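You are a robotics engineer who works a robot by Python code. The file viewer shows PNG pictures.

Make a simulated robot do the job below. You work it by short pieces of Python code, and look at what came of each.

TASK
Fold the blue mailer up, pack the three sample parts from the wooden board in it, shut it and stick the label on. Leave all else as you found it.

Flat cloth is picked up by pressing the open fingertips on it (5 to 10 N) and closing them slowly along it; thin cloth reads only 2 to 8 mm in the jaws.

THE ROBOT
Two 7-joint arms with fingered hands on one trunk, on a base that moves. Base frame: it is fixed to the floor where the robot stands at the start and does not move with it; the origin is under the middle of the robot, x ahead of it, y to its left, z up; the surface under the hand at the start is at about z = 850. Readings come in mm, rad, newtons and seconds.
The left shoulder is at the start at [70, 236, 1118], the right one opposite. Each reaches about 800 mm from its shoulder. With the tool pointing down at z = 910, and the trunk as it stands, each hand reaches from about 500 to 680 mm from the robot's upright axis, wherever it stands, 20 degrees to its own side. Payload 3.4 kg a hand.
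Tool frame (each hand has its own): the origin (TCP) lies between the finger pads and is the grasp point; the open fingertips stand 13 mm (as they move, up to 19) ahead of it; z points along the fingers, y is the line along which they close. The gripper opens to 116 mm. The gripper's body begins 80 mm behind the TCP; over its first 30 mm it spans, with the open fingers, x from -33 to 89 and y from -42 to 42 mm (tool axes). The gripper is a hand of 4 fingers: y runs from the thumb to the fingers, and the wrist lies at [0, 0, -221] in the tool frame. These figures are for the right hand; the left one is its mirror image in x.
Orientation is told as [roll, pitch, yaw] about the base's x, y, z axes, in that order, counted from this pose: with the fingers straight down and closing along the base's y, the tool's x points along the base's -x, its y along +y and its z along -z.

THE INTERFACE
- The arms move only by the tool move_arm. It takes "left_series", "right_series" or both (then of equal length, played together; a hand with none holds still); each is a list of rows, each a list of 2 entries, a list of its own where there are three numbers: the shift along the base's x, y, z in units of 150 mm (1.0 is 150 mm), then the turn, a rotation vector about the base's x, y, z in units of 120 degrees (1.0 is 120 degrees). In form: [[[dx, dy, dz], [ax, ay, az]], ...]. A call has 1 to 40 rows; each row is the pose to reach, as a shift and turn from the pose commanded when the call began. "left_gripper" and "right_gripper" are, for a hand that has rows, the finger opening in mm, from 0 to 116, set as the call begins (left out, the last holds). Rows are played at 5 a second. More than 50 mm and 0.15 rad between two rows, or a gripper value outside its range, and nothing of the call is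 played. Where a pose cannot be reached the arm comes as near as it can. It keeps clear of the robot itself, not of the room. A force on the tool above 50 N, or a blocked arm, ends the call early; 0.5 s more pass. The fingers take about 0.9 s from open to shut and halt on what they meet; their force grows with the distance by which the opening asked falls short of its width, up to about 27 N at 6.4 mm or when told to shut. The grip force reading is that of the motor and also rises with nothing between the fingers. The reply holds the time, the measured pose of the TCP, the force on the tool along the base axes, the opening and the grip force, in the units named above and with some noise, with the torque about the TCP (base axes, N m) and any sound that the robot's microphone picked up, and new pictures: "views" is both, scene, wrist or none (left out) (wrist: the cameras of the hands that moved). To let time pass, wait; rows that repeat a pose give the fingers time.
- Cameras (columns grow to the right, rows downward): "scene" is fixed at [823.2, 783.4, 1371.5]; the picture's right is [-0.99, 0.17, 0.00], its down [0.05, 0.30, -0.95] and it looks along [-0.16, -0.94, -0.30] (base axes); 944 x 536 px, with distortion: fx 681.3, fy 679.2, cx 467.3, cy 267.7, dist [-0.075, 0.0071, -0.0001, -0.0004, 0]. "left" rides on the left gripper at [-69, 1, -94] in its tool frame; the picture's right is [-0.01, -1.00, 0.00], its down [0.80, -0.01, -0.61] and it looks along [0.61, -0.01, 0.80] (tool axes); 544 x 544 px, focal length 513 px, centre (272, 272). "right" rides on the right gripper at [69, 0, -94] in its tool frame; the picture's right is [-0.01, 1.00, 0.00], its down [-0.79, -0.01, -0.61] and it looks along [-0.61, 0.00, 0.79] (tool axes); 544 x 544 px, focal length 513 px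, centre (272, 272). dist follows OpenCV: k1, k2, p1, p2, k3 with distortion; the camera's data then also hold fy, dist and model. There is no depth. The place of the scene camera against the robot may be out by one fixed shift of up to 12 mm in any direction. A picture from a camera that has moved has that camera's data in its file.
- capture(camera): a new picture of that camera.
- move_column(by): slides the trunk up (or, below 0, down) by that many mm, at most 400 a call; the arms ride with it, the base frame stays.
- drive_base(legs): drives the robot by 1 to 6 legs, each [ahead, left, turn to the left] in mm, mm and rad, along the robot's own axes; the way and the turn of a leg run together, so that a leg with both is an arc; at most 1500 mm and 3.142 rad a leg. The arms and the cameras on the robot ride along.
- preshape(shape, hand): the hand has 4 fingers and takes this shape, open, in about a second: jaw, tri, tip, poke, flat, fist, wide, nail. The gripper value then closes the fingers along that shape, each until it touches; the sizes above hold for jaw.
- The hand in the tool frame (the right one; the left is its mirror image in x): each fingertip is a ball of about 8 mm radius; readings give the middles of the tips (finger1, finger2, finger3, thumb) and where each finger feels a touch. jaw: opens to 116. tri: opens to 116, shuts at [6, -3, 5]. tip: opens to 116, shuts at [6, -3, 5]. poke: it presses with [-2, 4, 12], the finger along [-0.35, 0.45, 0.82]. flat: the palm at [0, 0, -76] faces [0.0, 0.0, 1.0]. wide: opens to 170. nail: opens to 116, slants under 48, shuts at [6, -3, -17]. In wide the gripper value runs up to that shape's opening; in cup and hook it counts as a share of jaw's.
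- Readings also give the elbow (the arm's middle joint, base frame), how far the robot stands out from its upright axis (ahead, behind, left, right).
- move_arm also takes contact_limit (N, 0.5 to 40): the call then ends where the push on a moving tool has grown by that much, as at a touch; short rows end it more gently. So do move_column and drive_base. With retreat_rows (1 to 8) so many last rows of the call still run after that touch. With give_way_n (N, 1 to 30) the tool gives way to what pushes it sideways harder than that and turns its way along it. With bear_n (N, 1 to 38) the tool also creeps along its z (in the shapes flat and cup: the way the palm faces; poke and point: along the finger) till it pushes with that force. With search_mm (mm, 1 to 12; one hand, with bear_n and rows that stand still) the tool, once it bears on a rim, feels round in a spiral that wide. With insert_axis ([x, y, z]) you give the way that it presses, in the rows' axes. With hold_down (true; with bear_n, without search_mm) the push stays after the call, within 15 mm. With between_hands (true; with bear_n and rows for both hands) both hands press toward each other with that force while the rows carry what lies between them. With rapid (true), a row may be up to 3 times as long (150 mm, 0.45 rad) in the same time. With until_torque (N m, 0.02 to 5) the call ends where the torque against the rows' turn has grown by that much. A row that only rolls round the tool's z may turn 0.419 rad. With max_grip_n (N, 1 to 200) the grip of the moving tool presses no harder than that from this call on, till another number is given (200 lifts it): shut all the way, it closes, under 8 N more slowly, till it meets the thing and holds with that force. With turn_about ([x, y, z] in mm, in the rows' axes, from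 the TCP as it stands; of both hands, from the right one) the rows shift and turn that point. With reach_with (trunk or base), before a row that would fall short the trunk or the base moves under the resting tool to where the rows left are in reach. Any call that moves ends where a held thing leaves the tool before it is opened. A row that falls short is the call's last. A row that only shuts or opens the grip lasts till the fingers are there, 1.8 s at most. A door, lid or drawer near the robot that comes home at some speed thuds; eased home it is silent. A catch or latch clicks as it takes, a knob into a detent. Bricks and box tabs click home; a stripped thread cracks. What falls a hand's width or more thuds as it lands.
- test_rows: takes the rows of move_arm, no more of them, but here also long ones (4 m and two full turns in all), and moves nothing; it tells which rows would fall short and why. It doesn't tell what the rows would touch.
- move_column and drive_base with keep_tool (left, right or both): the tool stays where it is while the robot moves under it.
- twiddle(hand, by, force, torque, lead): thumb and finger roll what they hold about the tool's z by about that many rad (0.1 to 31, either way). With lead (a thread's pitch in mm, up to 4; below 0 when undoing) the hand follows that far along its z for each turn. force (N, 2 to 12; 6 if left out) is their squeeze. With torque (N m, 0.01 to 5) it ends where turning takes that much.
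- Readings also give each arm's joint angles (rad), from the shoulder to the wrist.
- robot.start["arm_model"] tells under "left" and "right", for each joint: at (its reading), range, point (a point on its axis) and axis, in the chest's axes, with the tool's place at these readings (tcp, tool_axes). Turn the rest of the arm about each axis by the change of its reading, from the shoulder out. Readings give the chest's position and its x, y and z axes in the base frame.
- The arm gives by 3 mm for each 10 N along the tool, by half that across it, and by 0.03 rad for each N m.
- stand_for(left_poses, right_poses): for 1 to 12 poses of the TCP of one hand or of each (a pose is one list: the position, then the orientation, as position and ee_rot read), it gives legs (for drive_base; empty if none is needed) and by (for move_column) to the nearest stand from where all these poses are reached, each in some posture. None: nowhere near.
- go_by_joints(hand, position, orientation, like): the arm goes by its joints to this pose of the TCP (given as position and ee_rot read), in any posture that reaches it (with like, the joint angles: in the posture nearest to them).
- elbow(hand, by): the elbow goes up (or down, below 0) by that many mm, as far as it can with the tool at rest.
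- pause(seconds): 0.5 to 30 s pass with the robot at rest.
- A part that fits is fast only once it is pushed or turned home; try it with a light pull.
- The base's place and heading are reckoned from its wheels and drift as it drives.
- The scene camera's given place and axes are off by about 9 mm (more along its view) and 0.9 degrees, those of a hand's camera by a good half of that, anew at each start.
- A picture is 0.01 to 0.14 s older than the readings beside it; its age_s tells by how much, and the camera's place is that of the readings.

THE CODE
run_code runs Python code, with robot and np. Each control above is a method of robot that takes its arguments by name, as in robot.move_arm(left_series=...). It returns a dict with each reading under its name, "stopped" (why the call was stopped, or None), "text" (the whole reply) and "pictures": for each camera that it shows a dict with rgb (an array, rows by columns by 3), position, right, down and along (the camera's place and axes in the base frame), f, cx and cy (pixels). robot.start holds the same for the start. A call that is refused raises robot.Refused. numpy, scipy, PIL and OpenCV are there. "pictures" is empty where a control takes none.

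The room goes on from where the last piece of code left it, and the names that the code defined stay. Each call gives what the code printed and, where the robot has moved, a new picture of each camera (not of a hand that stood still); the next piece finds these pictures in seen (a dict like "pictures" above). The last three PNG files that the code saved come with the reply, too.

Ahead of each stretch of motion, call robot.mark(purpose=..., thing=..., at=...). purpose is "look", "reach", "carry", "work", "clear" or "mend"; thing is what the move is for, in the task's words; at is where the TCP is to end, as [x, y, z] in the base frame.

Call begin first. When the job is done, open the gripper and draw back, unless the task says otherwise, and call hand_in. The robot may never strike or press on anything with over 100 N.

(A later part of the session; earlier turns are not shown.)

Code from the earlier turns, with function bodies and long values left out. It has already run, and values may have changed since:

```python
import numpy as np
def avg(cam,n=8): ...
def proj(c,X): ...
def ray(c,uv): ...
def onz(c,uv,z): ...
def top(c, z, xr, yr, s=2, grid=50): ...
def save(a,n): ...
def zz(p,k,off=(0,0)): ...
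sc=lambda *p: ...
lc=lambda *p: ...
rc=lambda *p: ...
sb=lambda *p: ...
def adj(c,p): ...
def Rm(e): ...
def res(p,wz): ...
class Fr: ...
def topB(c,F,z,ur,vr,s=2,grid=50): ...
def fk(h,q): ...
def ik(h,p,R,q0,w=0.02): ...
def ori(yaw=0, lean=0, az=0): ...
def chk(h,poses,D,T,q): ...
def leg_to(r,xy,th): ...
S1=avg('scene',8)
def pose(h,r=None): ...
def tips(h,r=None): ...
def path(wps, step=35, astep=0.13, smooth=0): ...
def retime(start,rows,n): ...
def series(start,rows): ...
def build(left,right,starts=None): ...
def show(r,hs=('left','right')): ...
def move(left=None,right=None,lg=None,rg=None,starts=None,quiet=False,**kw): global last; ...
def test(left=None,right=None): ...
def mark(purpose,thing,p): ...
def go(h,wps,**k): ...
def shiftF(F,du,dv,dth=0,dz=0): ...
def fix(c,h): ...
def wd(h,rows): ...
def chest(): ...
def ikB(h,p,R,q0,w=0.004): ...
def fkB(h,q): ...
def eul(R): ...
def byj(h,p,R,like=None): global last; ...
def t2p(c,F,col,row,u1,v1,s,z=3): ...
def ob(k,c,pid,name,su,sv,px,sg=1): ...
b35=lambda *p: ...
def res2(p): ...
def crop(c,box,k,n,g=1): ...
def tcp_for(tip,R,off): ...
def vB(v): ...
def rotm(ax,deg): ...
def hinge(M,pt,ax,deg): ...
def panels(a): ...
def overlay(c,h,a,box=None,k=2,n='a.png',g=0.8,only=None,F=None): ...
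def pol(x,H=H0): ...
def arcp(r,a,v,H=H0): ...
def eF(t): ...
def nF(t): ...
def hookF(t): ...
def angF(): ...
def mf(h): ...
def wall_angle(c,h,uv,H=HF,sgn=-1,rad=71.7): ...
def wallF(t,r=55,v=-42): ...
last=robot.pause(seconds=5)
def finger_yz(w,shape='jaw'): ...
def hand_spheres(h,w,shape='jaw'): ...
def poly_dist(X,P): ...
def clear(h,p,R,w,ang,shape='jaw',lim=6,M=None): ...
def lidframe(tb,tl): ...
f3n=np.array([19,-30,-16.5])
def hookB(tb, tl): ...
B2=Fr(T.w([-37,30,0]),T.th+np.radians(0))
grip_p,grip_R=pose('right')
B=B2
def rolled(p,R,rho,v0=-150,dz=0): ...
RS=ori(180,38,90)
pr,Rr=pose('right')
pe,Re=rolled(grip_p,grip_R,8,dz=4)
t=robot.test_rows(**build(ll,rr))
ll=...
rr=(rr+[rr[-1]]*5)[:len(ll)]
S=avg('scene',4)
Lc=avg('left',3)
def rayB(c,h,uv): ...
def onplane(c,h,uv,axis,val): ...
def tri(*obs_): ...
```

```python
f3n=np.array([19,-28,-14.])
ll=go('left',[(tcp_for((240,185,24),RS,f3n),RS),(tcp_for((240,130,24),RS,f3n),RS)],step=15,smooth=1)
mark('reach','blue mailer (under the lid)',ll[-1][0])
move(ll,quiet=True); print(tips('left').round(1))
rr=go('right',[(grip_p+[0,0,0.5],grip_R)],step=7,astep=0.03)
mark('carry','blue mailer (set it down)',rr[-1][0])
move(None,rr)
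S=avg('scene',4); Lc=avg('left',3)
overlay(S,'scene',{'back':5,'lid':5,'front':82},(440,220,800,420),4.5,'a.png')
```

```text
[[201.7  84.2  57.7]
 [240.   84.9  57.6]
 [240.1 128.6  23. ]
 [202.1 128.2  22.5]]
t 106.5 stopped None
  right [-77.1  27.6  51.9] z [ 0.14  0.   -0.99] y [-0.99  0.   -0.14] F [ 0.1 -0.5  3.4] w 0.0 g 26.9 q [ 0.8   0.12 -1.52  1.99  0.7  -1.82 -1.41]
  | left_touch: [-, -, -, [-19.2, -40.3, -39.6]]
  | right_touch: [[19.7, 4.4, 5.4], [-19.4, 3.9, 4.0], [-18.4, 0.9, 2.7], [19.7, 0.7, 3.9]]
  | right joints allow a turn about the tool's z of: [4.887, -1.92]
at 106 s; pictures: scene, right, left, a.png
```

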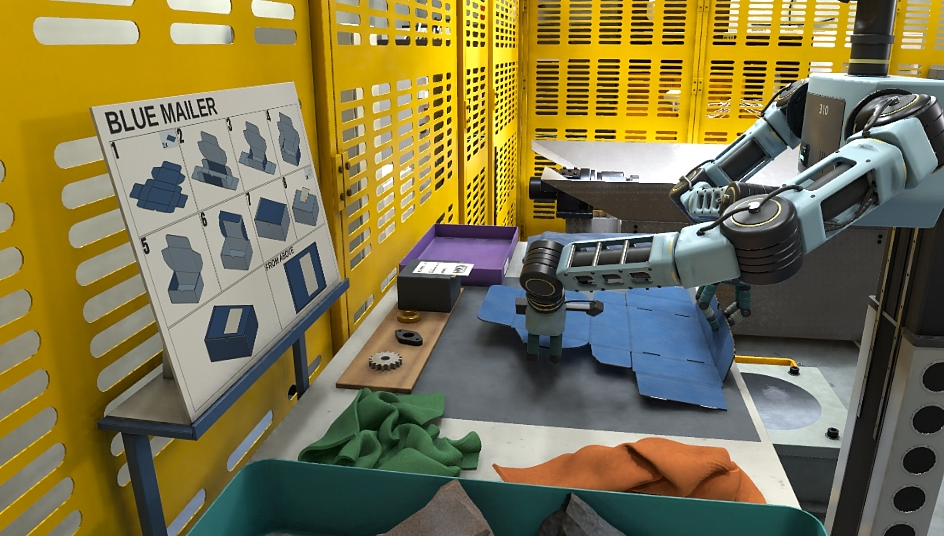

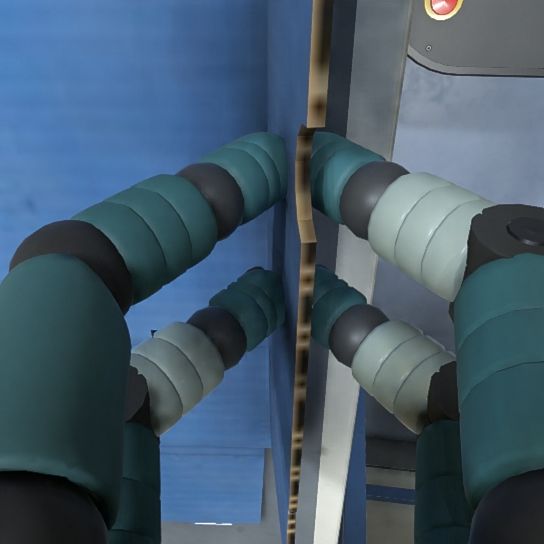

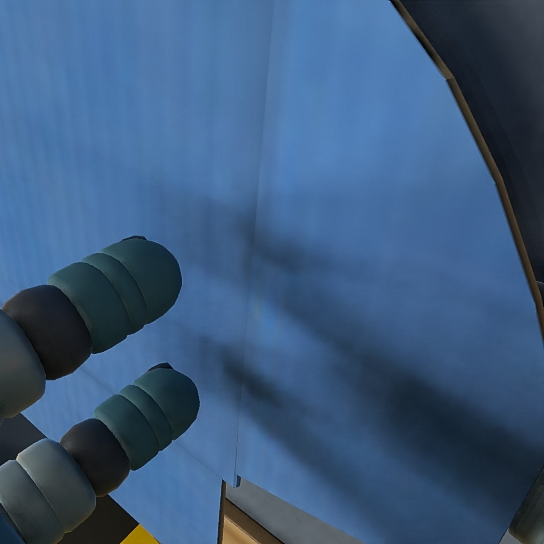

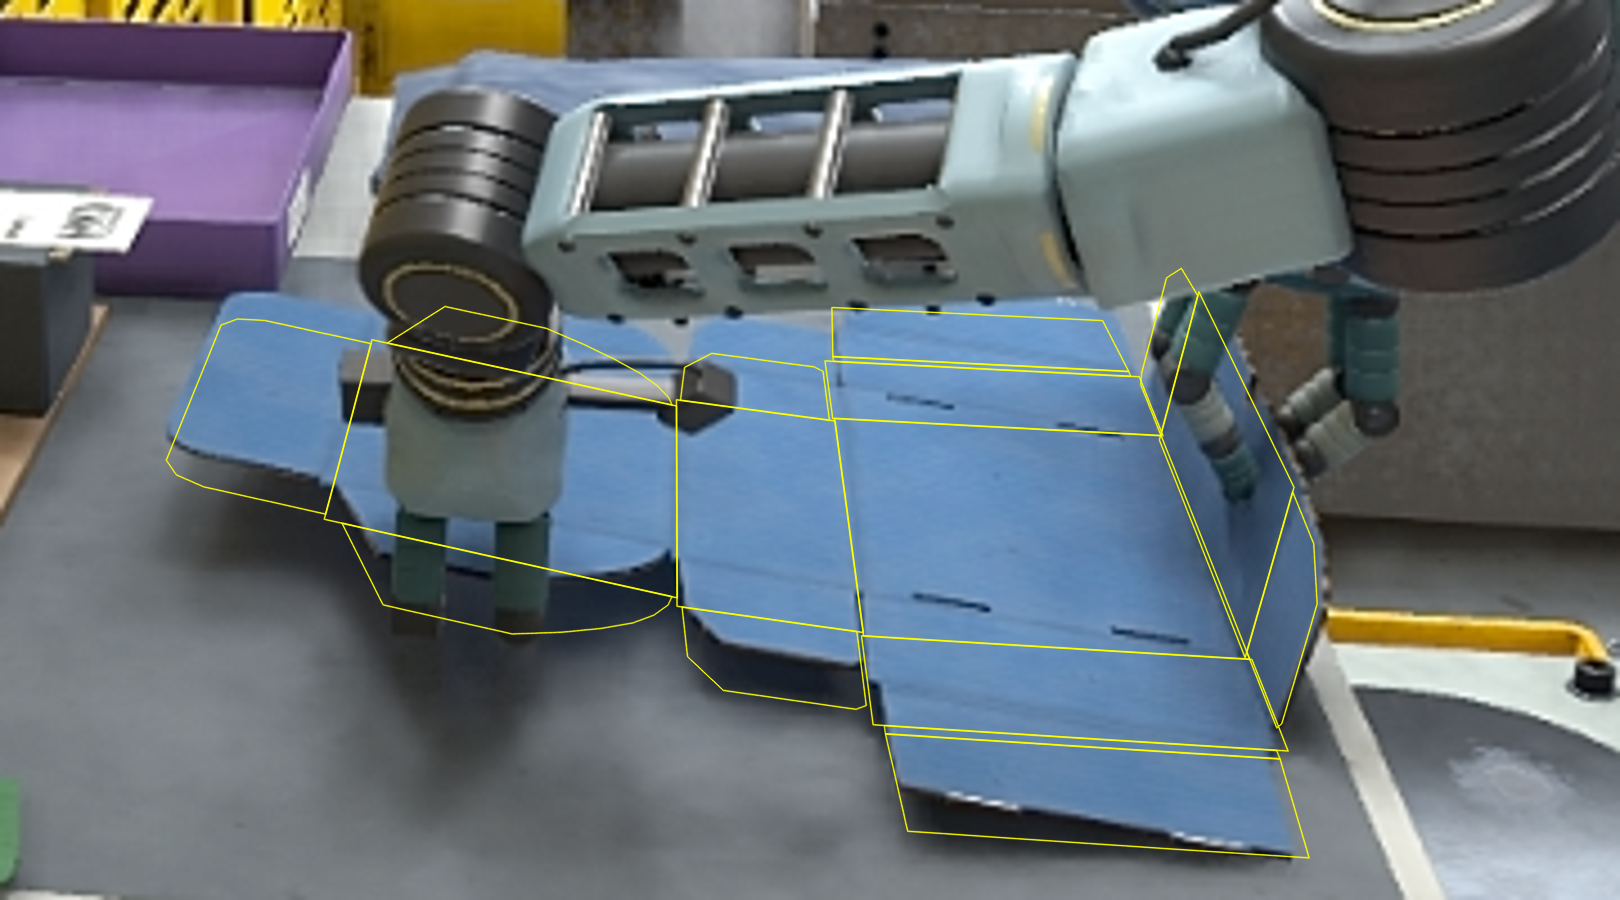

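```python
pr,Rr=pose('right')
rr=go('right',[(pr+[-2,0,18],Rr),((-72,15,98),ori(85,6,180)),((-40,-25,98),ori(25)),((-28,-35,60),ori(0)),((-28,-35,15),ori(0))],step=25,astep=0.145,smooth=1)
print(len(rr),wd('right',rr)); t=robot.test_rows(**build(None,rr)); print(t['text'][:250])
if 'fall short' not in t['text']:
    mark('reach','blue mailer (hold its base)',rr[-1][0])
    move(None,rr,rg=110,quiet=True)
    move(None,[pose('right')]*5,bear_n=18,hold_down=True); print(tips('right').round(1))
    Rc=avg('right',3); save(topB(fix(Rc,'right'),B,2.2,(-70,200),(-140,140),4,10),'a.png')
```

```text
15 [356. 350. 348. 349. 349. 350. 350. 350. 350. 352. 354. 358. 364. 371. 381.]
every row is in reach
right fingertips at the last pose, as now bent (base frame): [[211.0, -303.0, 860.0], [247.0, -316.0, 860.0], [242.0, -328.0, 861.0], [207.0, -314.0, 860.0]]
t 112.8 stopped None
  right [-34.6 -32.5  40.8] z [ 0.02  0.03 -1.  ] y [-0.05  1.    0.03] F [-4.6 -2.5 11.7] w 110.4 g 0.0 q [ 0.92  0.38 -1.48  2.    0.93 -1.64 -0.05]
  | left_mean force: [0.05, 0.1, -0.04]
  | right_mean force: [-2.91, 0.79, 11.53]
  | right_still pressing with: 18
  | right_touch: [[14.3, 58.1, -8.6], [-14.1, 70.8, 10.0], -, [23.2, -61.8, 9.3]]
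  | right joints allow a turn about the tool's z of: [3.491, -3.142]
  | stops so far: 1, the hardest at 54 N
[[-56.5  29.2  37.2]
 [-18.2  31.1  38.9]
 [-12.8 -94.1  34.3]
 [-50.4 -96.5  33.4]]
at 113 s; hardest force stop 54 N; pictures: scene, right, a.png
```

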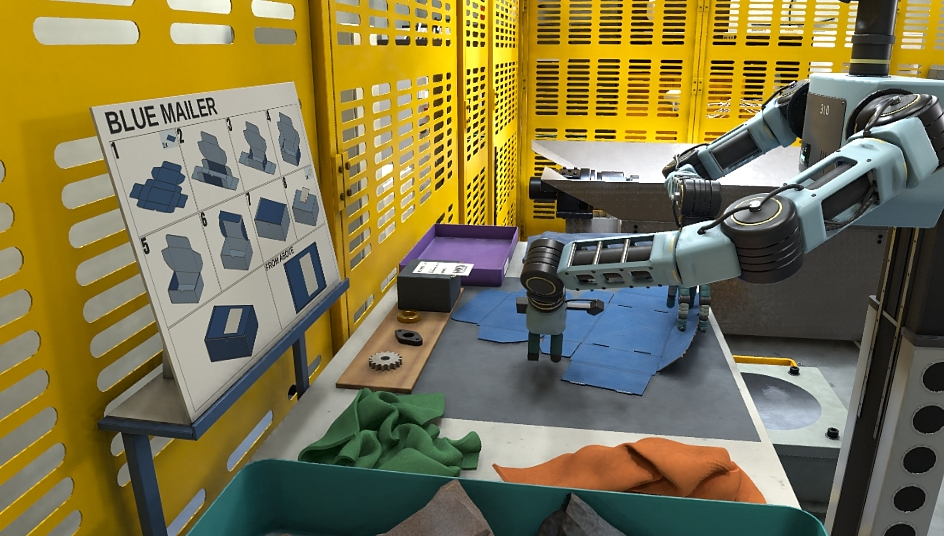

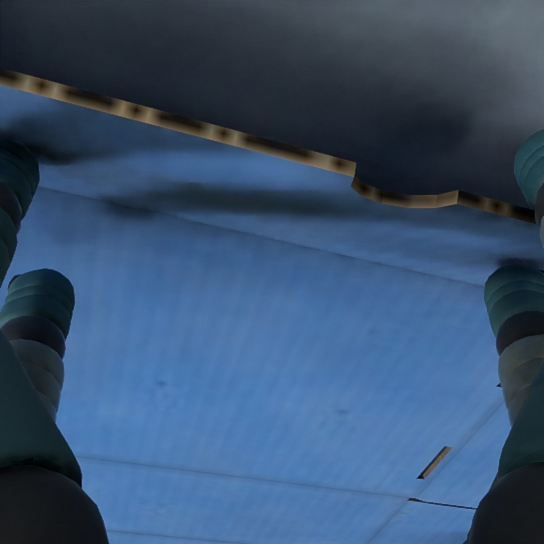

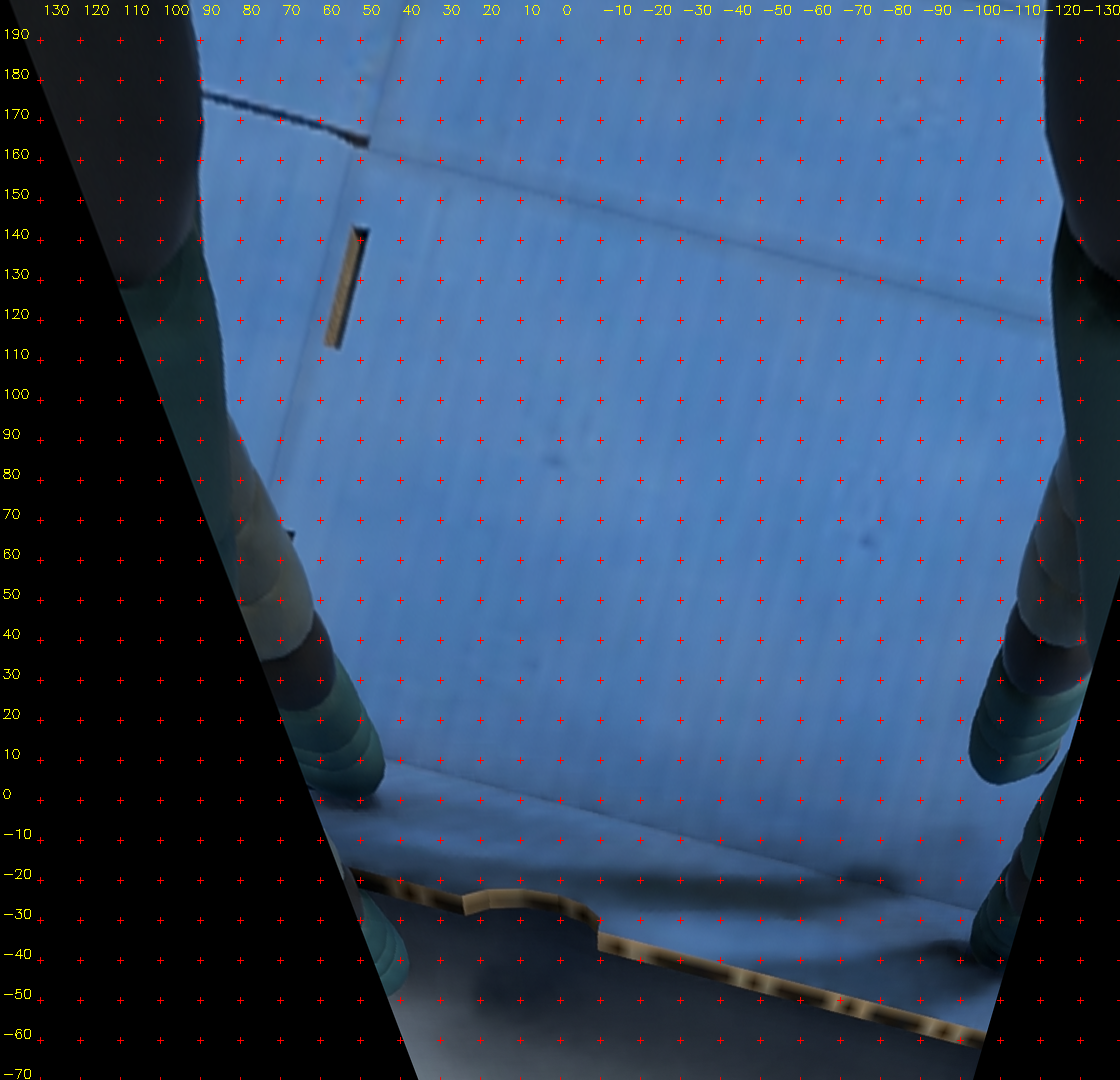

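```python
pr,Rr=pose('right')
rr=go('right',[(pr+[4,0,20],Rr),(pr+[12,0,50],Rr),(pr+[12,0,78],Rr)],step=10)
ll=go('left',[(tcp_for((240,205,42),RS,f3n),RS)],step=12)
mark('mend','blue mailer (lift off its front wall)',rr[-1][0])
move(ll,rr)
S=avg('scene',4); Rc=avg('right',3)
save(topB(fix(Rc,'right'),B,2.2,(-70,330),(-200,140),3,10),'a.png')
overlay(S,'scene',None,(440,220,800,420),4.5,'b.png')
```

```text
t 114.8 stopped None
  left [221.  175.9  46.9] z [ 0.   -0.62 -0.79] y [ 0.   -0.79  0.62] F [-0.1  0.5  0.3] w 46.0 g 0.1 q [ 1.03  0.66 -1.18  0.94 -1.25  1.25  1.61]
  right [-20.7 -32.1 115. ] z [ 0.01  0.01 -1.  ] y [-0.04  1.    0.01] F [-0.1 -0.3 -0.2] w 108.5 g 0.1 q [ 1.04  0.35 -1.36  2.06  1.11 -1.79 -0.02]
  | left joints allow a turn about the tool's z of: [4.538, -1.396]
  | right joints allow a turn about the tool's z of: [3.142, -2.967]
  | stops so far: 1, the hardest at 54 N
at 115 s; pictures: scene, right, left, a.png, b.png
```

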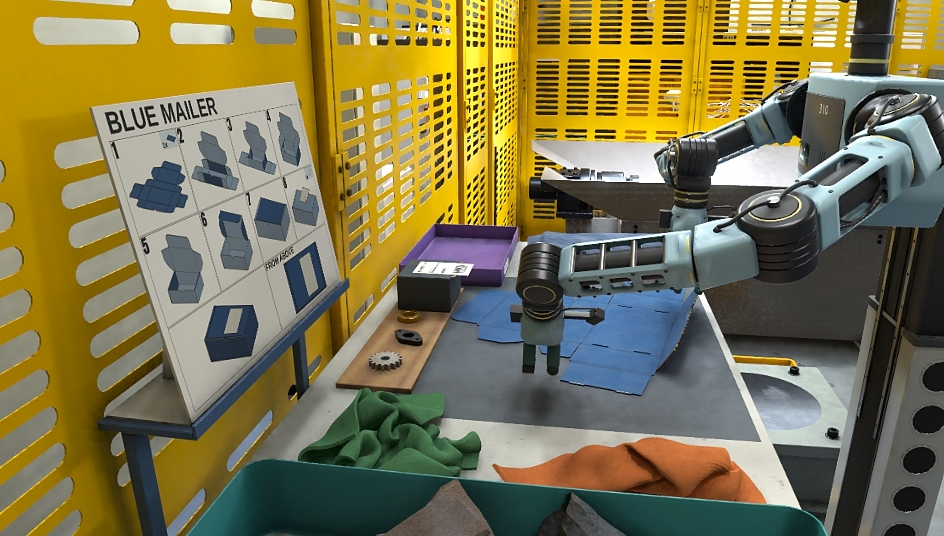

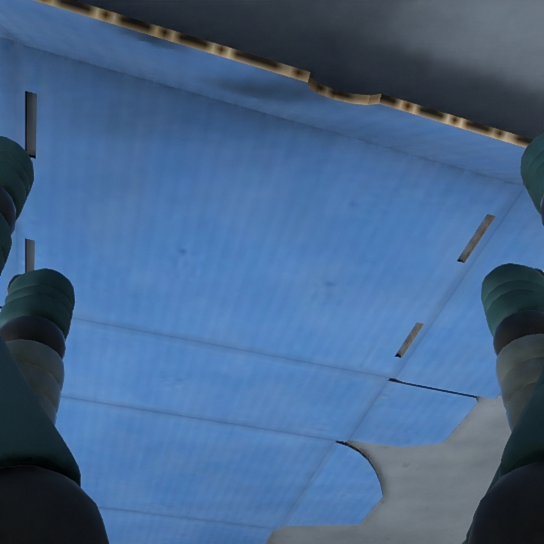

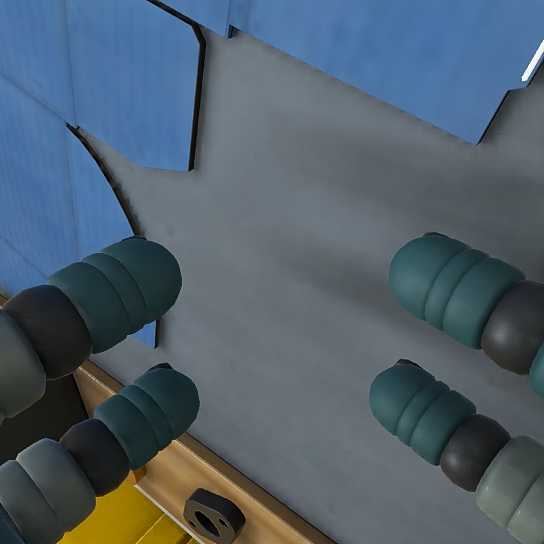

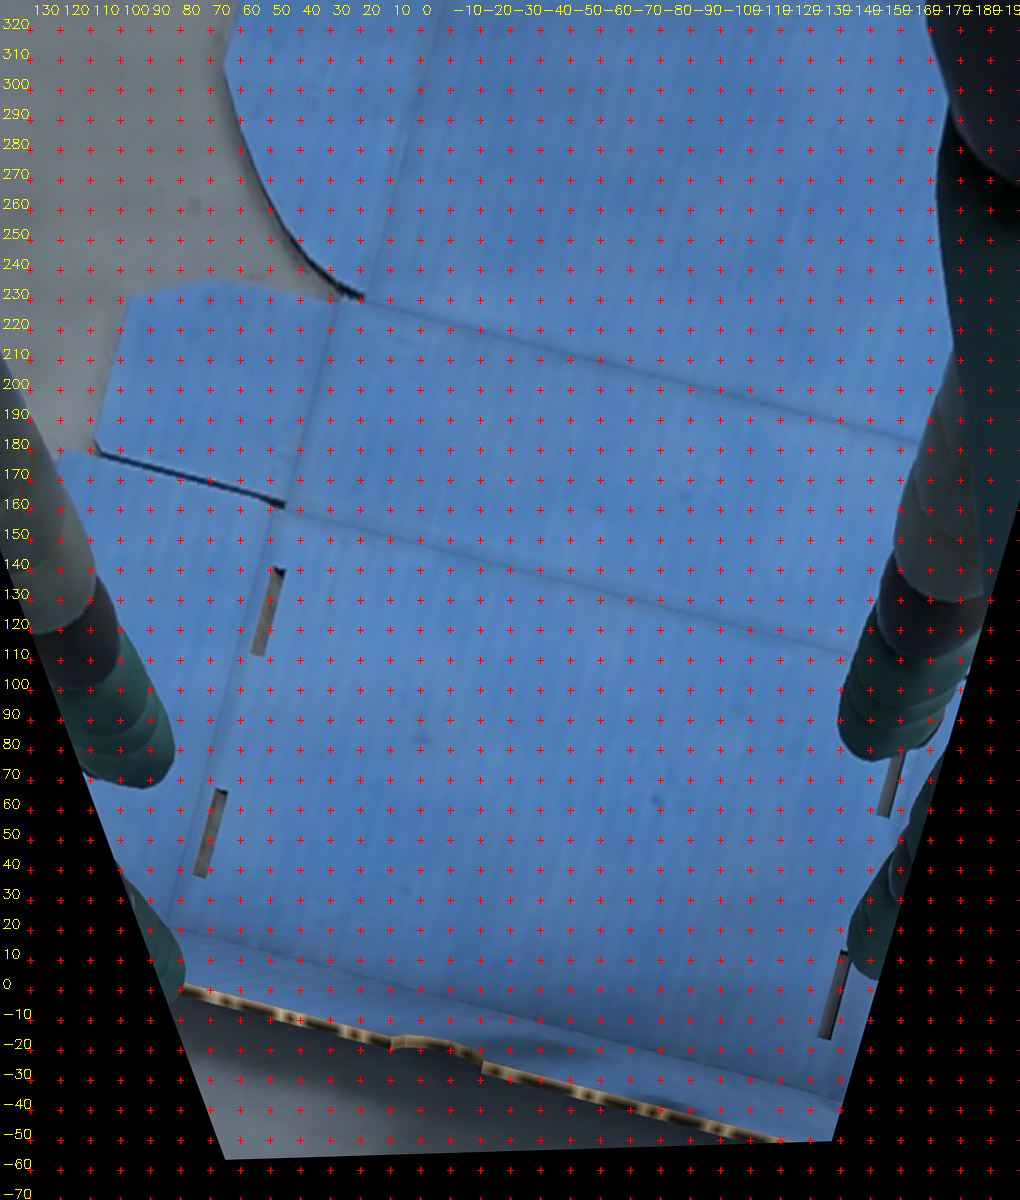

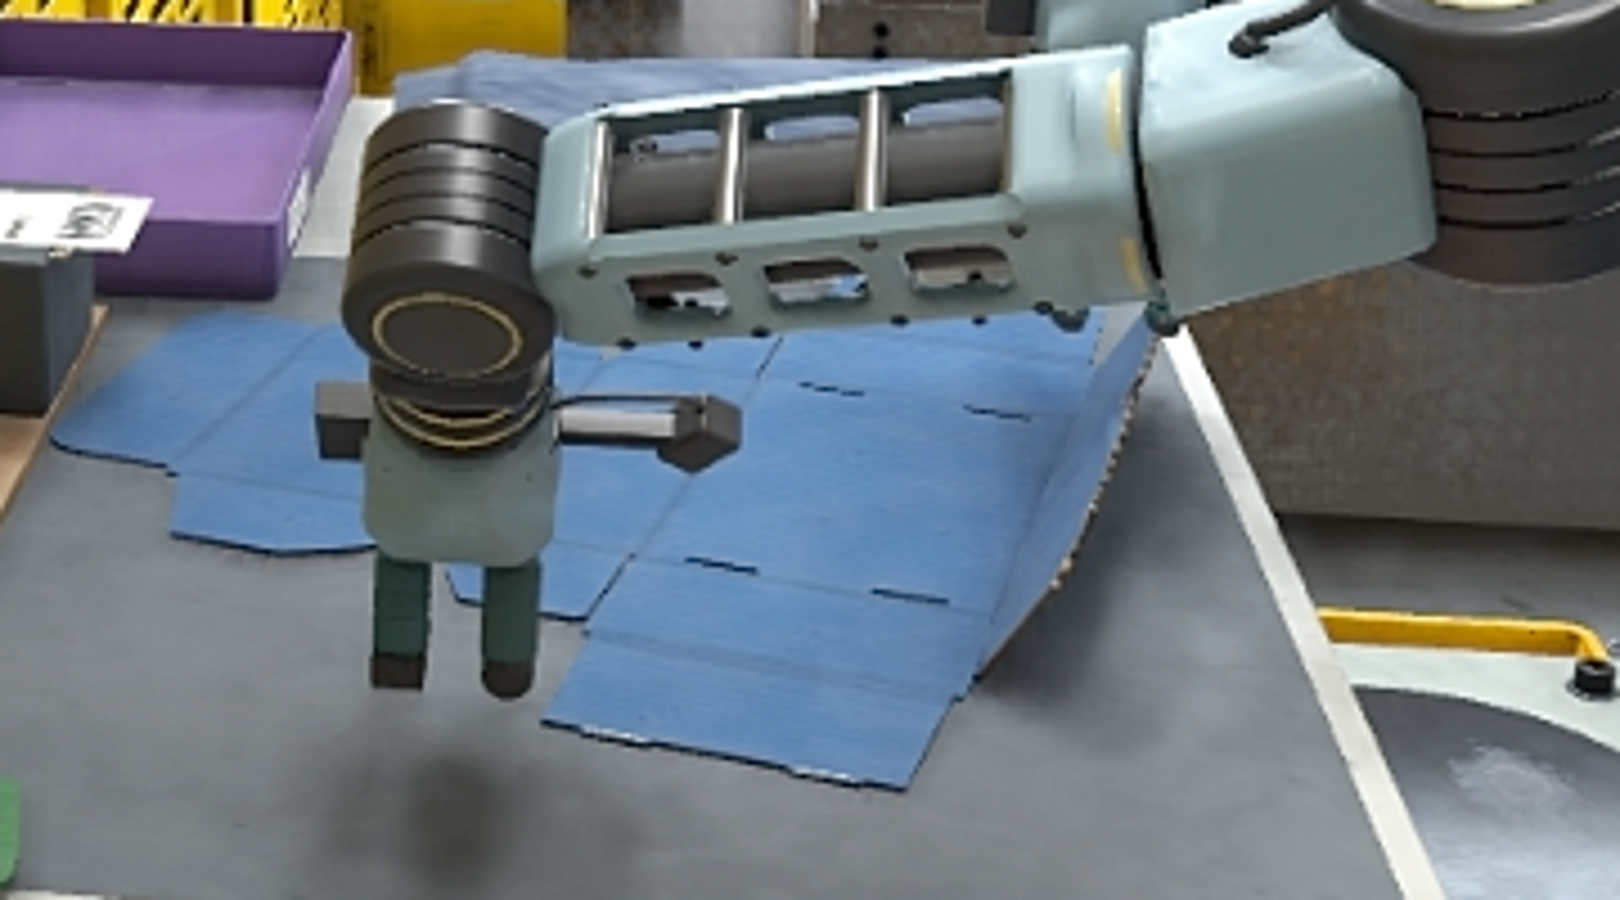

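```python
def fitB(pairs):
    # pairs: (model uv, measured uv in the present B) -> new frame
    A=np.array([p[0] for p in pairs],float); M=np.array([p[1] for p in pairs],float)
    a=A-A.mean(0); m=M-M.mean(0); th=np.arctan2((a[:,0]*m[:,1]-a[:,1]*m[:,0]).sum(),(a*m).sum())
    R=np.array([[np.cos(th),-np.sin(th)],[np.sin(th),np.cos(th)]]); t=M.mean(0)-R@A.mean(0)
    print('fit',t.round(1),round(np.degrees(th),2),'res',np.linalg.norm(A@R.T+t-M,axis=1).round(1))
    return shiftF(B,t[0],t[1],np.degrees(th))
Bgoal=B
B=fitB([((52.8,107.2),(140.3,47)),((22.9,107.2),(111.5,54.5)),((-22.9,107.2),(66.5,66.3)),((-52.8,107.2),(37.7,73.5)),((-52.8,-107.2),(-16.3,-134.7)),((-22.9,-107.2),(12.7,-142)),((22.9,-107.2),(57.7,-154.3))])
print(wall_angle(Rc,'right',(200,51)),wall_angle(Rc,'right',(450,124)))
d=np.abs(S['rgb'].astype(int)-S1['rgb'].astype(int)).max(2); save(np.clip(d[200:480,280:560]*4,0,255).astype(np.uint8).repeat(3,0).repeat(3,1),'a.png')
```

```text
fit [ 62.1 -43.8] -14.5 res [0.4 0.5 0.6 0.3 0.5 0.4 1. ]
(np.float64(61.41710967185844), array([-106.50340614,  -41.39504216,   64.06162583])) (np.float64(61.11828992905882), array([-106.83130745,   36.33256043,   63.88186477]))
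at 115 s; pictures: a.png
```

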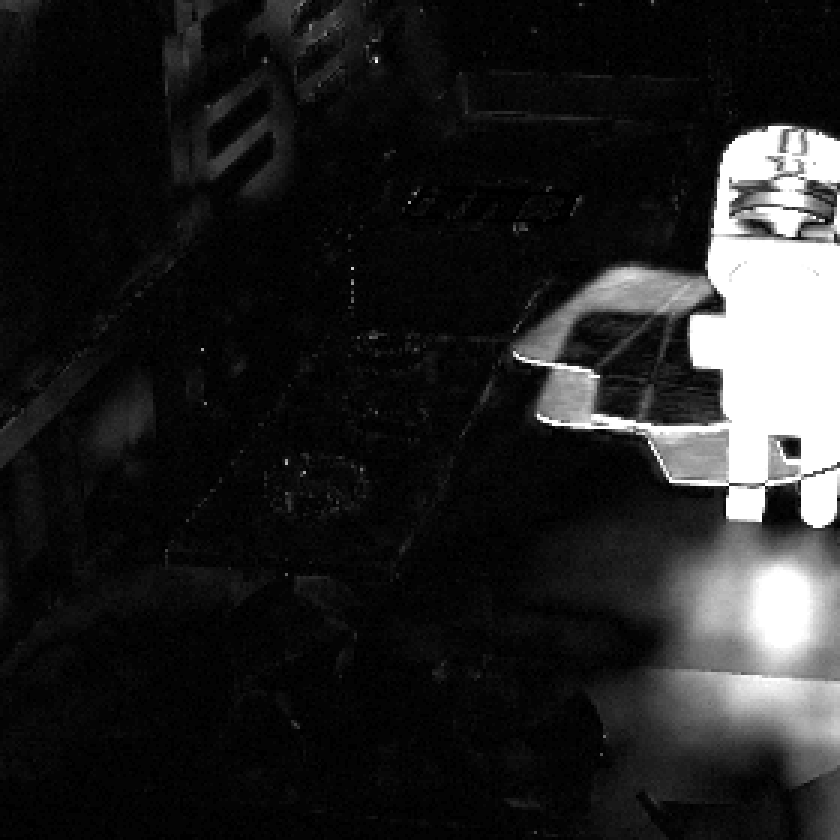

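```python
p_=np.array([-77.1,27.6,51.9]); R_=ori(90,8,180)
rows=path([(p_,R_),(p_+[-2,0,18],R_),(np.array([-72,15,98.]),ori(85,6,180)),(np.array([-40,-25,98.]),ori(25)),(np.array([-28,-35,60.]),ori(0)),(np.array([-28,-35,15.]),ori(0))],step=25,astep=0.145,smooth=1)
for i,(p,R) in enumerate(rows): print(i,p.round(),clear('right',p,R,min(110,26*(i+1)),{'front':76},lim=15))
```

```text
0 [-76.  24.  74.] {'f2t/front': -0.5, 'f1t/front': 0.1, 'f2l/front': 3.1, 'f1l/front': 3.7}
1 [-73.  17.  91.] {'f2t/front': 10.7, 'f1t/front': 13.0}
2 [-68.  11.  97.] {}
3 [-64.   5.  98.] {}
4 [-60.   0.  98.] {}
5 [-56.  -5.  98.] {'f2t/front': 11.6}
6 [-52. -10.  98.] {'f2t/front': 11.3}
7 [-48. -15.  98.] {}
8 [-44. -20.  98.] {'f1t/front': 12.2}
9 [-40. -25.  94.] {'f1t/front': 9.8}
10 [-36. -29.  85.] {'f1t/front': 9.9, 'f1l/front': 13.9}
11 [-32. -32.  73.] {}
12 [-29. -34.  58.] {}
13 [-28. -35.  38.] {}
14 [-28. -35.  15.] {'f1t/base': -1.3, 'f2t/base': -1.3, 'f3t/base': -1.3, 'tht/base': -1.3, 'f1t/table': 2.0, 'f2t/table': 2.0, 'f3t/table': 2.0, 'tht/table': 2.0, 'f1l/base': 5.6, 'f2l/base': 5.6, 'f3l/base': 5.6, 'thl/base': 5.6, 'f3t/sideR': 8.3, 'tht/sideR': 8.3, 'f1l/table': 8.9, 'f2l/table': 8.9, 'f3l/table': 8.9, 'thl/table': 8.9, 'f3l/sideR': 12.7, 'thl/sideR': 12.7}
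at 115 s; pictures: none, as the robot has not moved
```

```python
RP=ori(90,16,180); pg=np.array([-92,26,51.])
rr=go('right',[((-100,22,112),ori(70,12,180)),(pg-45*RP[:,2],RP),(pg,RP)],step=18,astep=0.145,smooth=1)
for p,R in rr[-5:]: print(p.round(),clear('right',p,R,56,{'front':61},lim=12))
t=robot.test_rows(**build(None,rr)); print(t['text'][:100])
if 'fall short' not in t['text']:
    mark('mend','blue mailer (front wall as a handle)',pg)
    move(None,rr,rg=56)
    if not last['stopped']: move(None,[pose('right')]*2,rg=0)
    Rc=avg('right',3); overlay(Rc,'right',{'front':70},None,1.5,'a.png',only=['base','front'])
```

```text
[-102.   24.  104.] {}
[-103.   25.   95.] {}
[-101.   26.   83.] {}
[-97.  26.  68.] {}
[-92.  26.  51.] {}
every row is in reach
right fingertips at the last pose, as now bent (base frame): [[187.0, -266.0, 
t 117.8 stopped None
  right [-92.   24.6  49.9] z [ 0.27 -0.01 -0.96] y [-0.96 -0.   -0.27] F [-0.2 -0.4 -0.1] w 55.8 g 0.1 q [ 1.22  0.13 -1.78  1.94  0.92 -1.61 -1.02]
  | right joints allow a turn about the tool's z of: [4.887, -2.269]
  | stops so far: 1, the hardest at 54 N
t 120.8 stopped None
  right [-92.4  24.6  49.8] z [ 0.27 -0.   -0.96] y [-0.96 -0.   -0.27] F [-0.5  0.5  0.4] w 0.3 g 27.0 q [ 1.22  0.13 -1.78  1.94  0.91 -1.61 -1.01]
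  | left_mean force: [0.01, -0.16, 0.04]
  | right_mean force: [-0.02, 0.05, 0.29]
  | right_touch: [[19.6, 1.9, 3.8], [-19.1, 1.4, 4.4], [-19.1, -1.0, 4.9], [19.4, -0.7, 3.0]]
  | right joints allow a turn about the tool's z of: [4.887, -2.269]
  | stops so far: 1, the hardest at 54 N
at 121 s; pictures: scene, right, a.png
```

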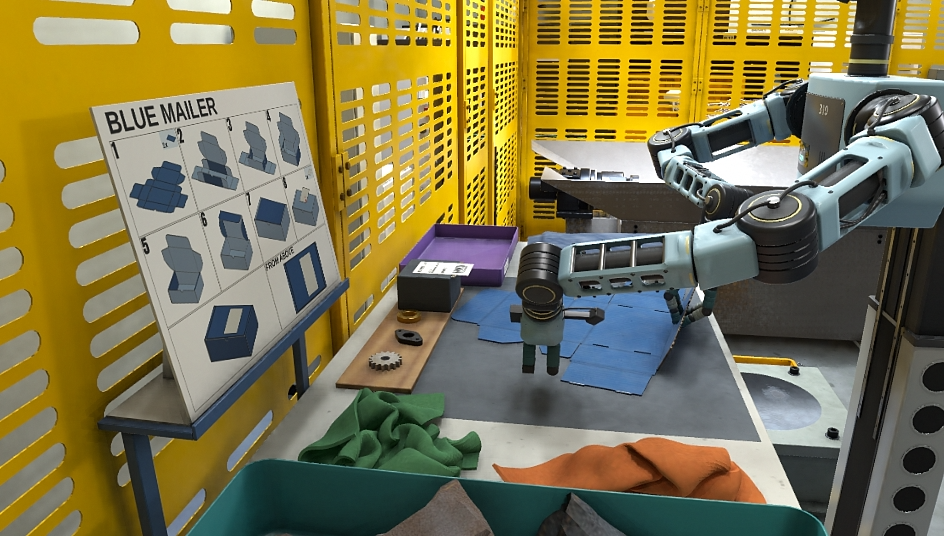

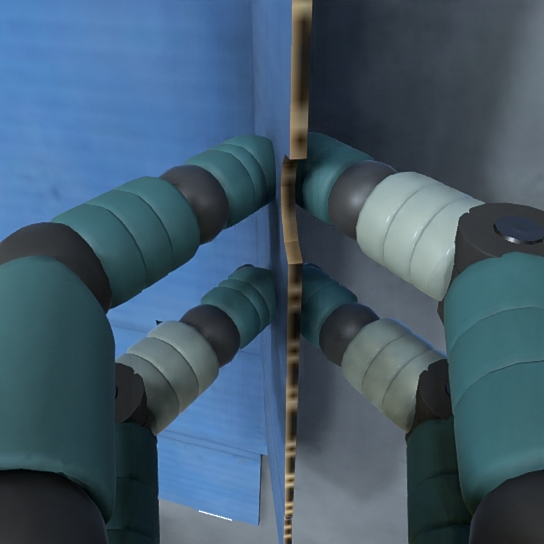

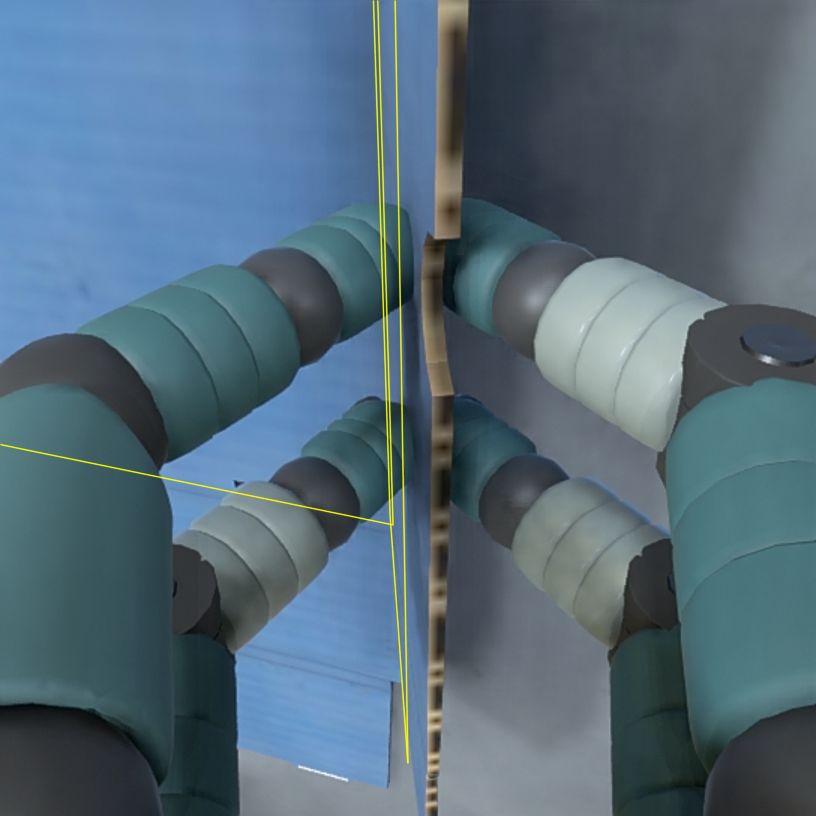

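```python
grip_p,grip_R=pose('right'); B=Bgoal
pr,Rr=pose('right'); pe,Re=rolled(grip_p,grip_R,8,dz=4)
rr=path([(pr,Rr),(pr+[-8,0,10],Rr),(pe,Re)],step=12,astep=0.04,smooth=1)
t=robot.test_rows(**build(None,rr)); print(t['text'][:200])
if 'fall short' not in t['text']:
    mark('mend','blue mailer (tilt it)',pe)
    move(None,rr)
    Lc=avg('left',3); save(Lc['rgb'],'a.png')
```

```text
every row is in reach
right fingertips at the last pose, as now bent (base frame): [[174.0, -263.0, 921.0], [186.0, -228.0, 926.0], [197.0, -232.0, 929.0], [184.0, -267.0, 925.0]]
t 123.2 stopped None
  right [-92.   16.6  78.3] z [ 0.28  0.13 -0.95] y [-0.96  0.04 -0.27] F [0.7 0.7 0.5] w 0.5 g 26.9 q [ 1.23  0.16 -1.82  2.23  0.81 -1.58 -1.  ]
  | right_touch: [[19.2, 2.4, 4.8], [-18.4, 2.8, 3.8], [-19.2, -0.9, 5.3], [18.7, -0.7, 2.9]]
  | right joints allow a turn about the tool's z of: [4.189, -2.443]
  | stops so far: 1, the hardest at 54 N
at 123 s; pictures: scene, right, a.png
```

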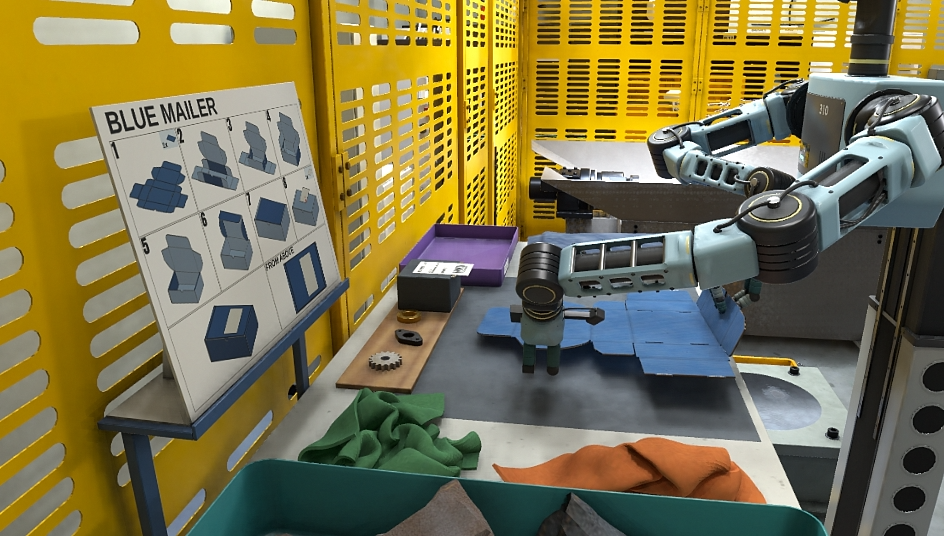

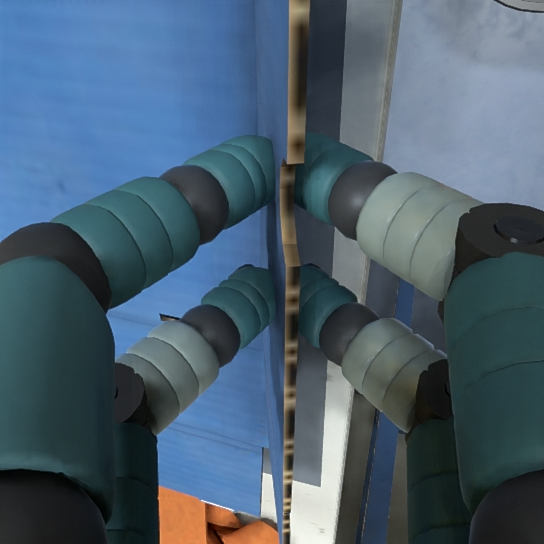

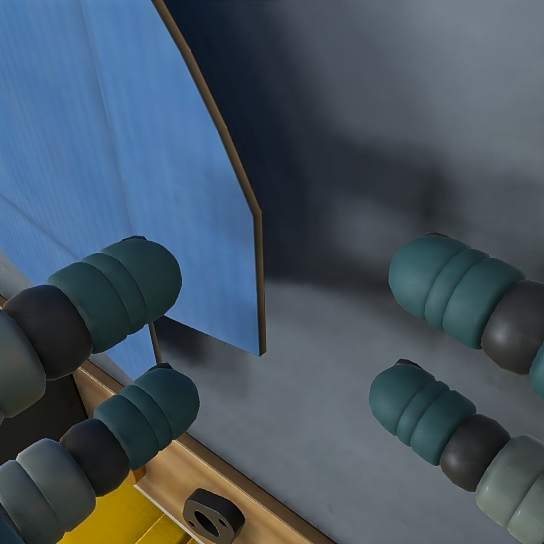

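```python
for z in(38,42,46): print(onplane(Lc,'left',[(255,212),(260,355)],2,z).round(1).tolist())
ll=go('left',[(tcp_for((236,187,23),RS,f3n),RS),(tcp_for((236,130,23),RS,f3n),RS)],step=15,smooth=1)
mark('mend','blue mailer (under the lid)',ll[-1][0])
move(ll,quiet=True); print(tips('left').round(1),last['stopped'])
rr=go('right',[(grip_p+[0,0,2],grip_R)],step=7,astep=0.03)
move(None,rr)
move(None,[pose('right')]*2,rg=112); print(tips('right').round(1))
Rc=avg('right',3); overlay(Rc,'right',{'front':65},None,1.5,'a.png',only=['base','front'])
S=avg('scene',3); overlay(S,'scene',{'front':65},(440,220,800,420),4.5,'b.png',only=['base','front','sideL','innerL'])
```

```text
[[207.2, 159.9, 38.0], [256.9, 160.3, 38.0]]
[[204.1, 163.2, 42.0], [251.4, 163.6, 42.0]]
[[201.0, 166.6, 46.0], [245.9, 167.0, 46.0]]
[[199.   84.7  58. ]
 [237.4  85.3  58. ]
 [237.7 128.8  23.3]
 [199.6 128.6  22.7]] None
t 126.4 stopped None
  right [-93.1  24.5  52.2] z [ 0.28 -0.   -0.96] y [-0.96  0.01 -0.28] F [-0.5 -0.2  0.4] w 0.5 g 26.7 q [ 1.2   0.02 -1.87  2.06  0.86 -1.64 -1.02]
  | left_touch: [-, -, -, [-19.1, -45.0, -45.5]]
  | right_touch: [[19.7, 2.1, 4.0], [-19.3, 2.2, 4.3], [-18.5, -2.1, 4.4], [18.6, -0.3, 2.9]]
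  | right joints allow a turn about the tool's z of: [5.061, -2.269]
  | stops so far: 1, the hardest at 54 N
t 128.1 stopped None
  right [-93.3  24.6  52.3] z [ 0.28 -0.   -0.96] y [-0.96  0.   -0.28] F [0. 0. 0.] w 112.0 g 0.1 q [ 1.2   0.02 -1.86  2.06  0.86 -1.64 -1.03]
  | left_mean force: [-0.13, 0.0, -0.37]
  | left_touch: [-, -, -, [-18.9, -44.7, -45.6]]
  | right_mean force: [0.14, 0.17, -0.09]
  | right joints allow a turn about the tool's z of: [5.061, -2.269]
  | stops so far: 1, the hardest at 54 N
[[-153.1    6.7   29.3]
 [-153.1   43.9   30.1]
 [ -30.8   42.4   64.9]
 [ -30.1    5.2   65.1]]
at 128 s; pictures: scene, right, left, a.png, b.png
```

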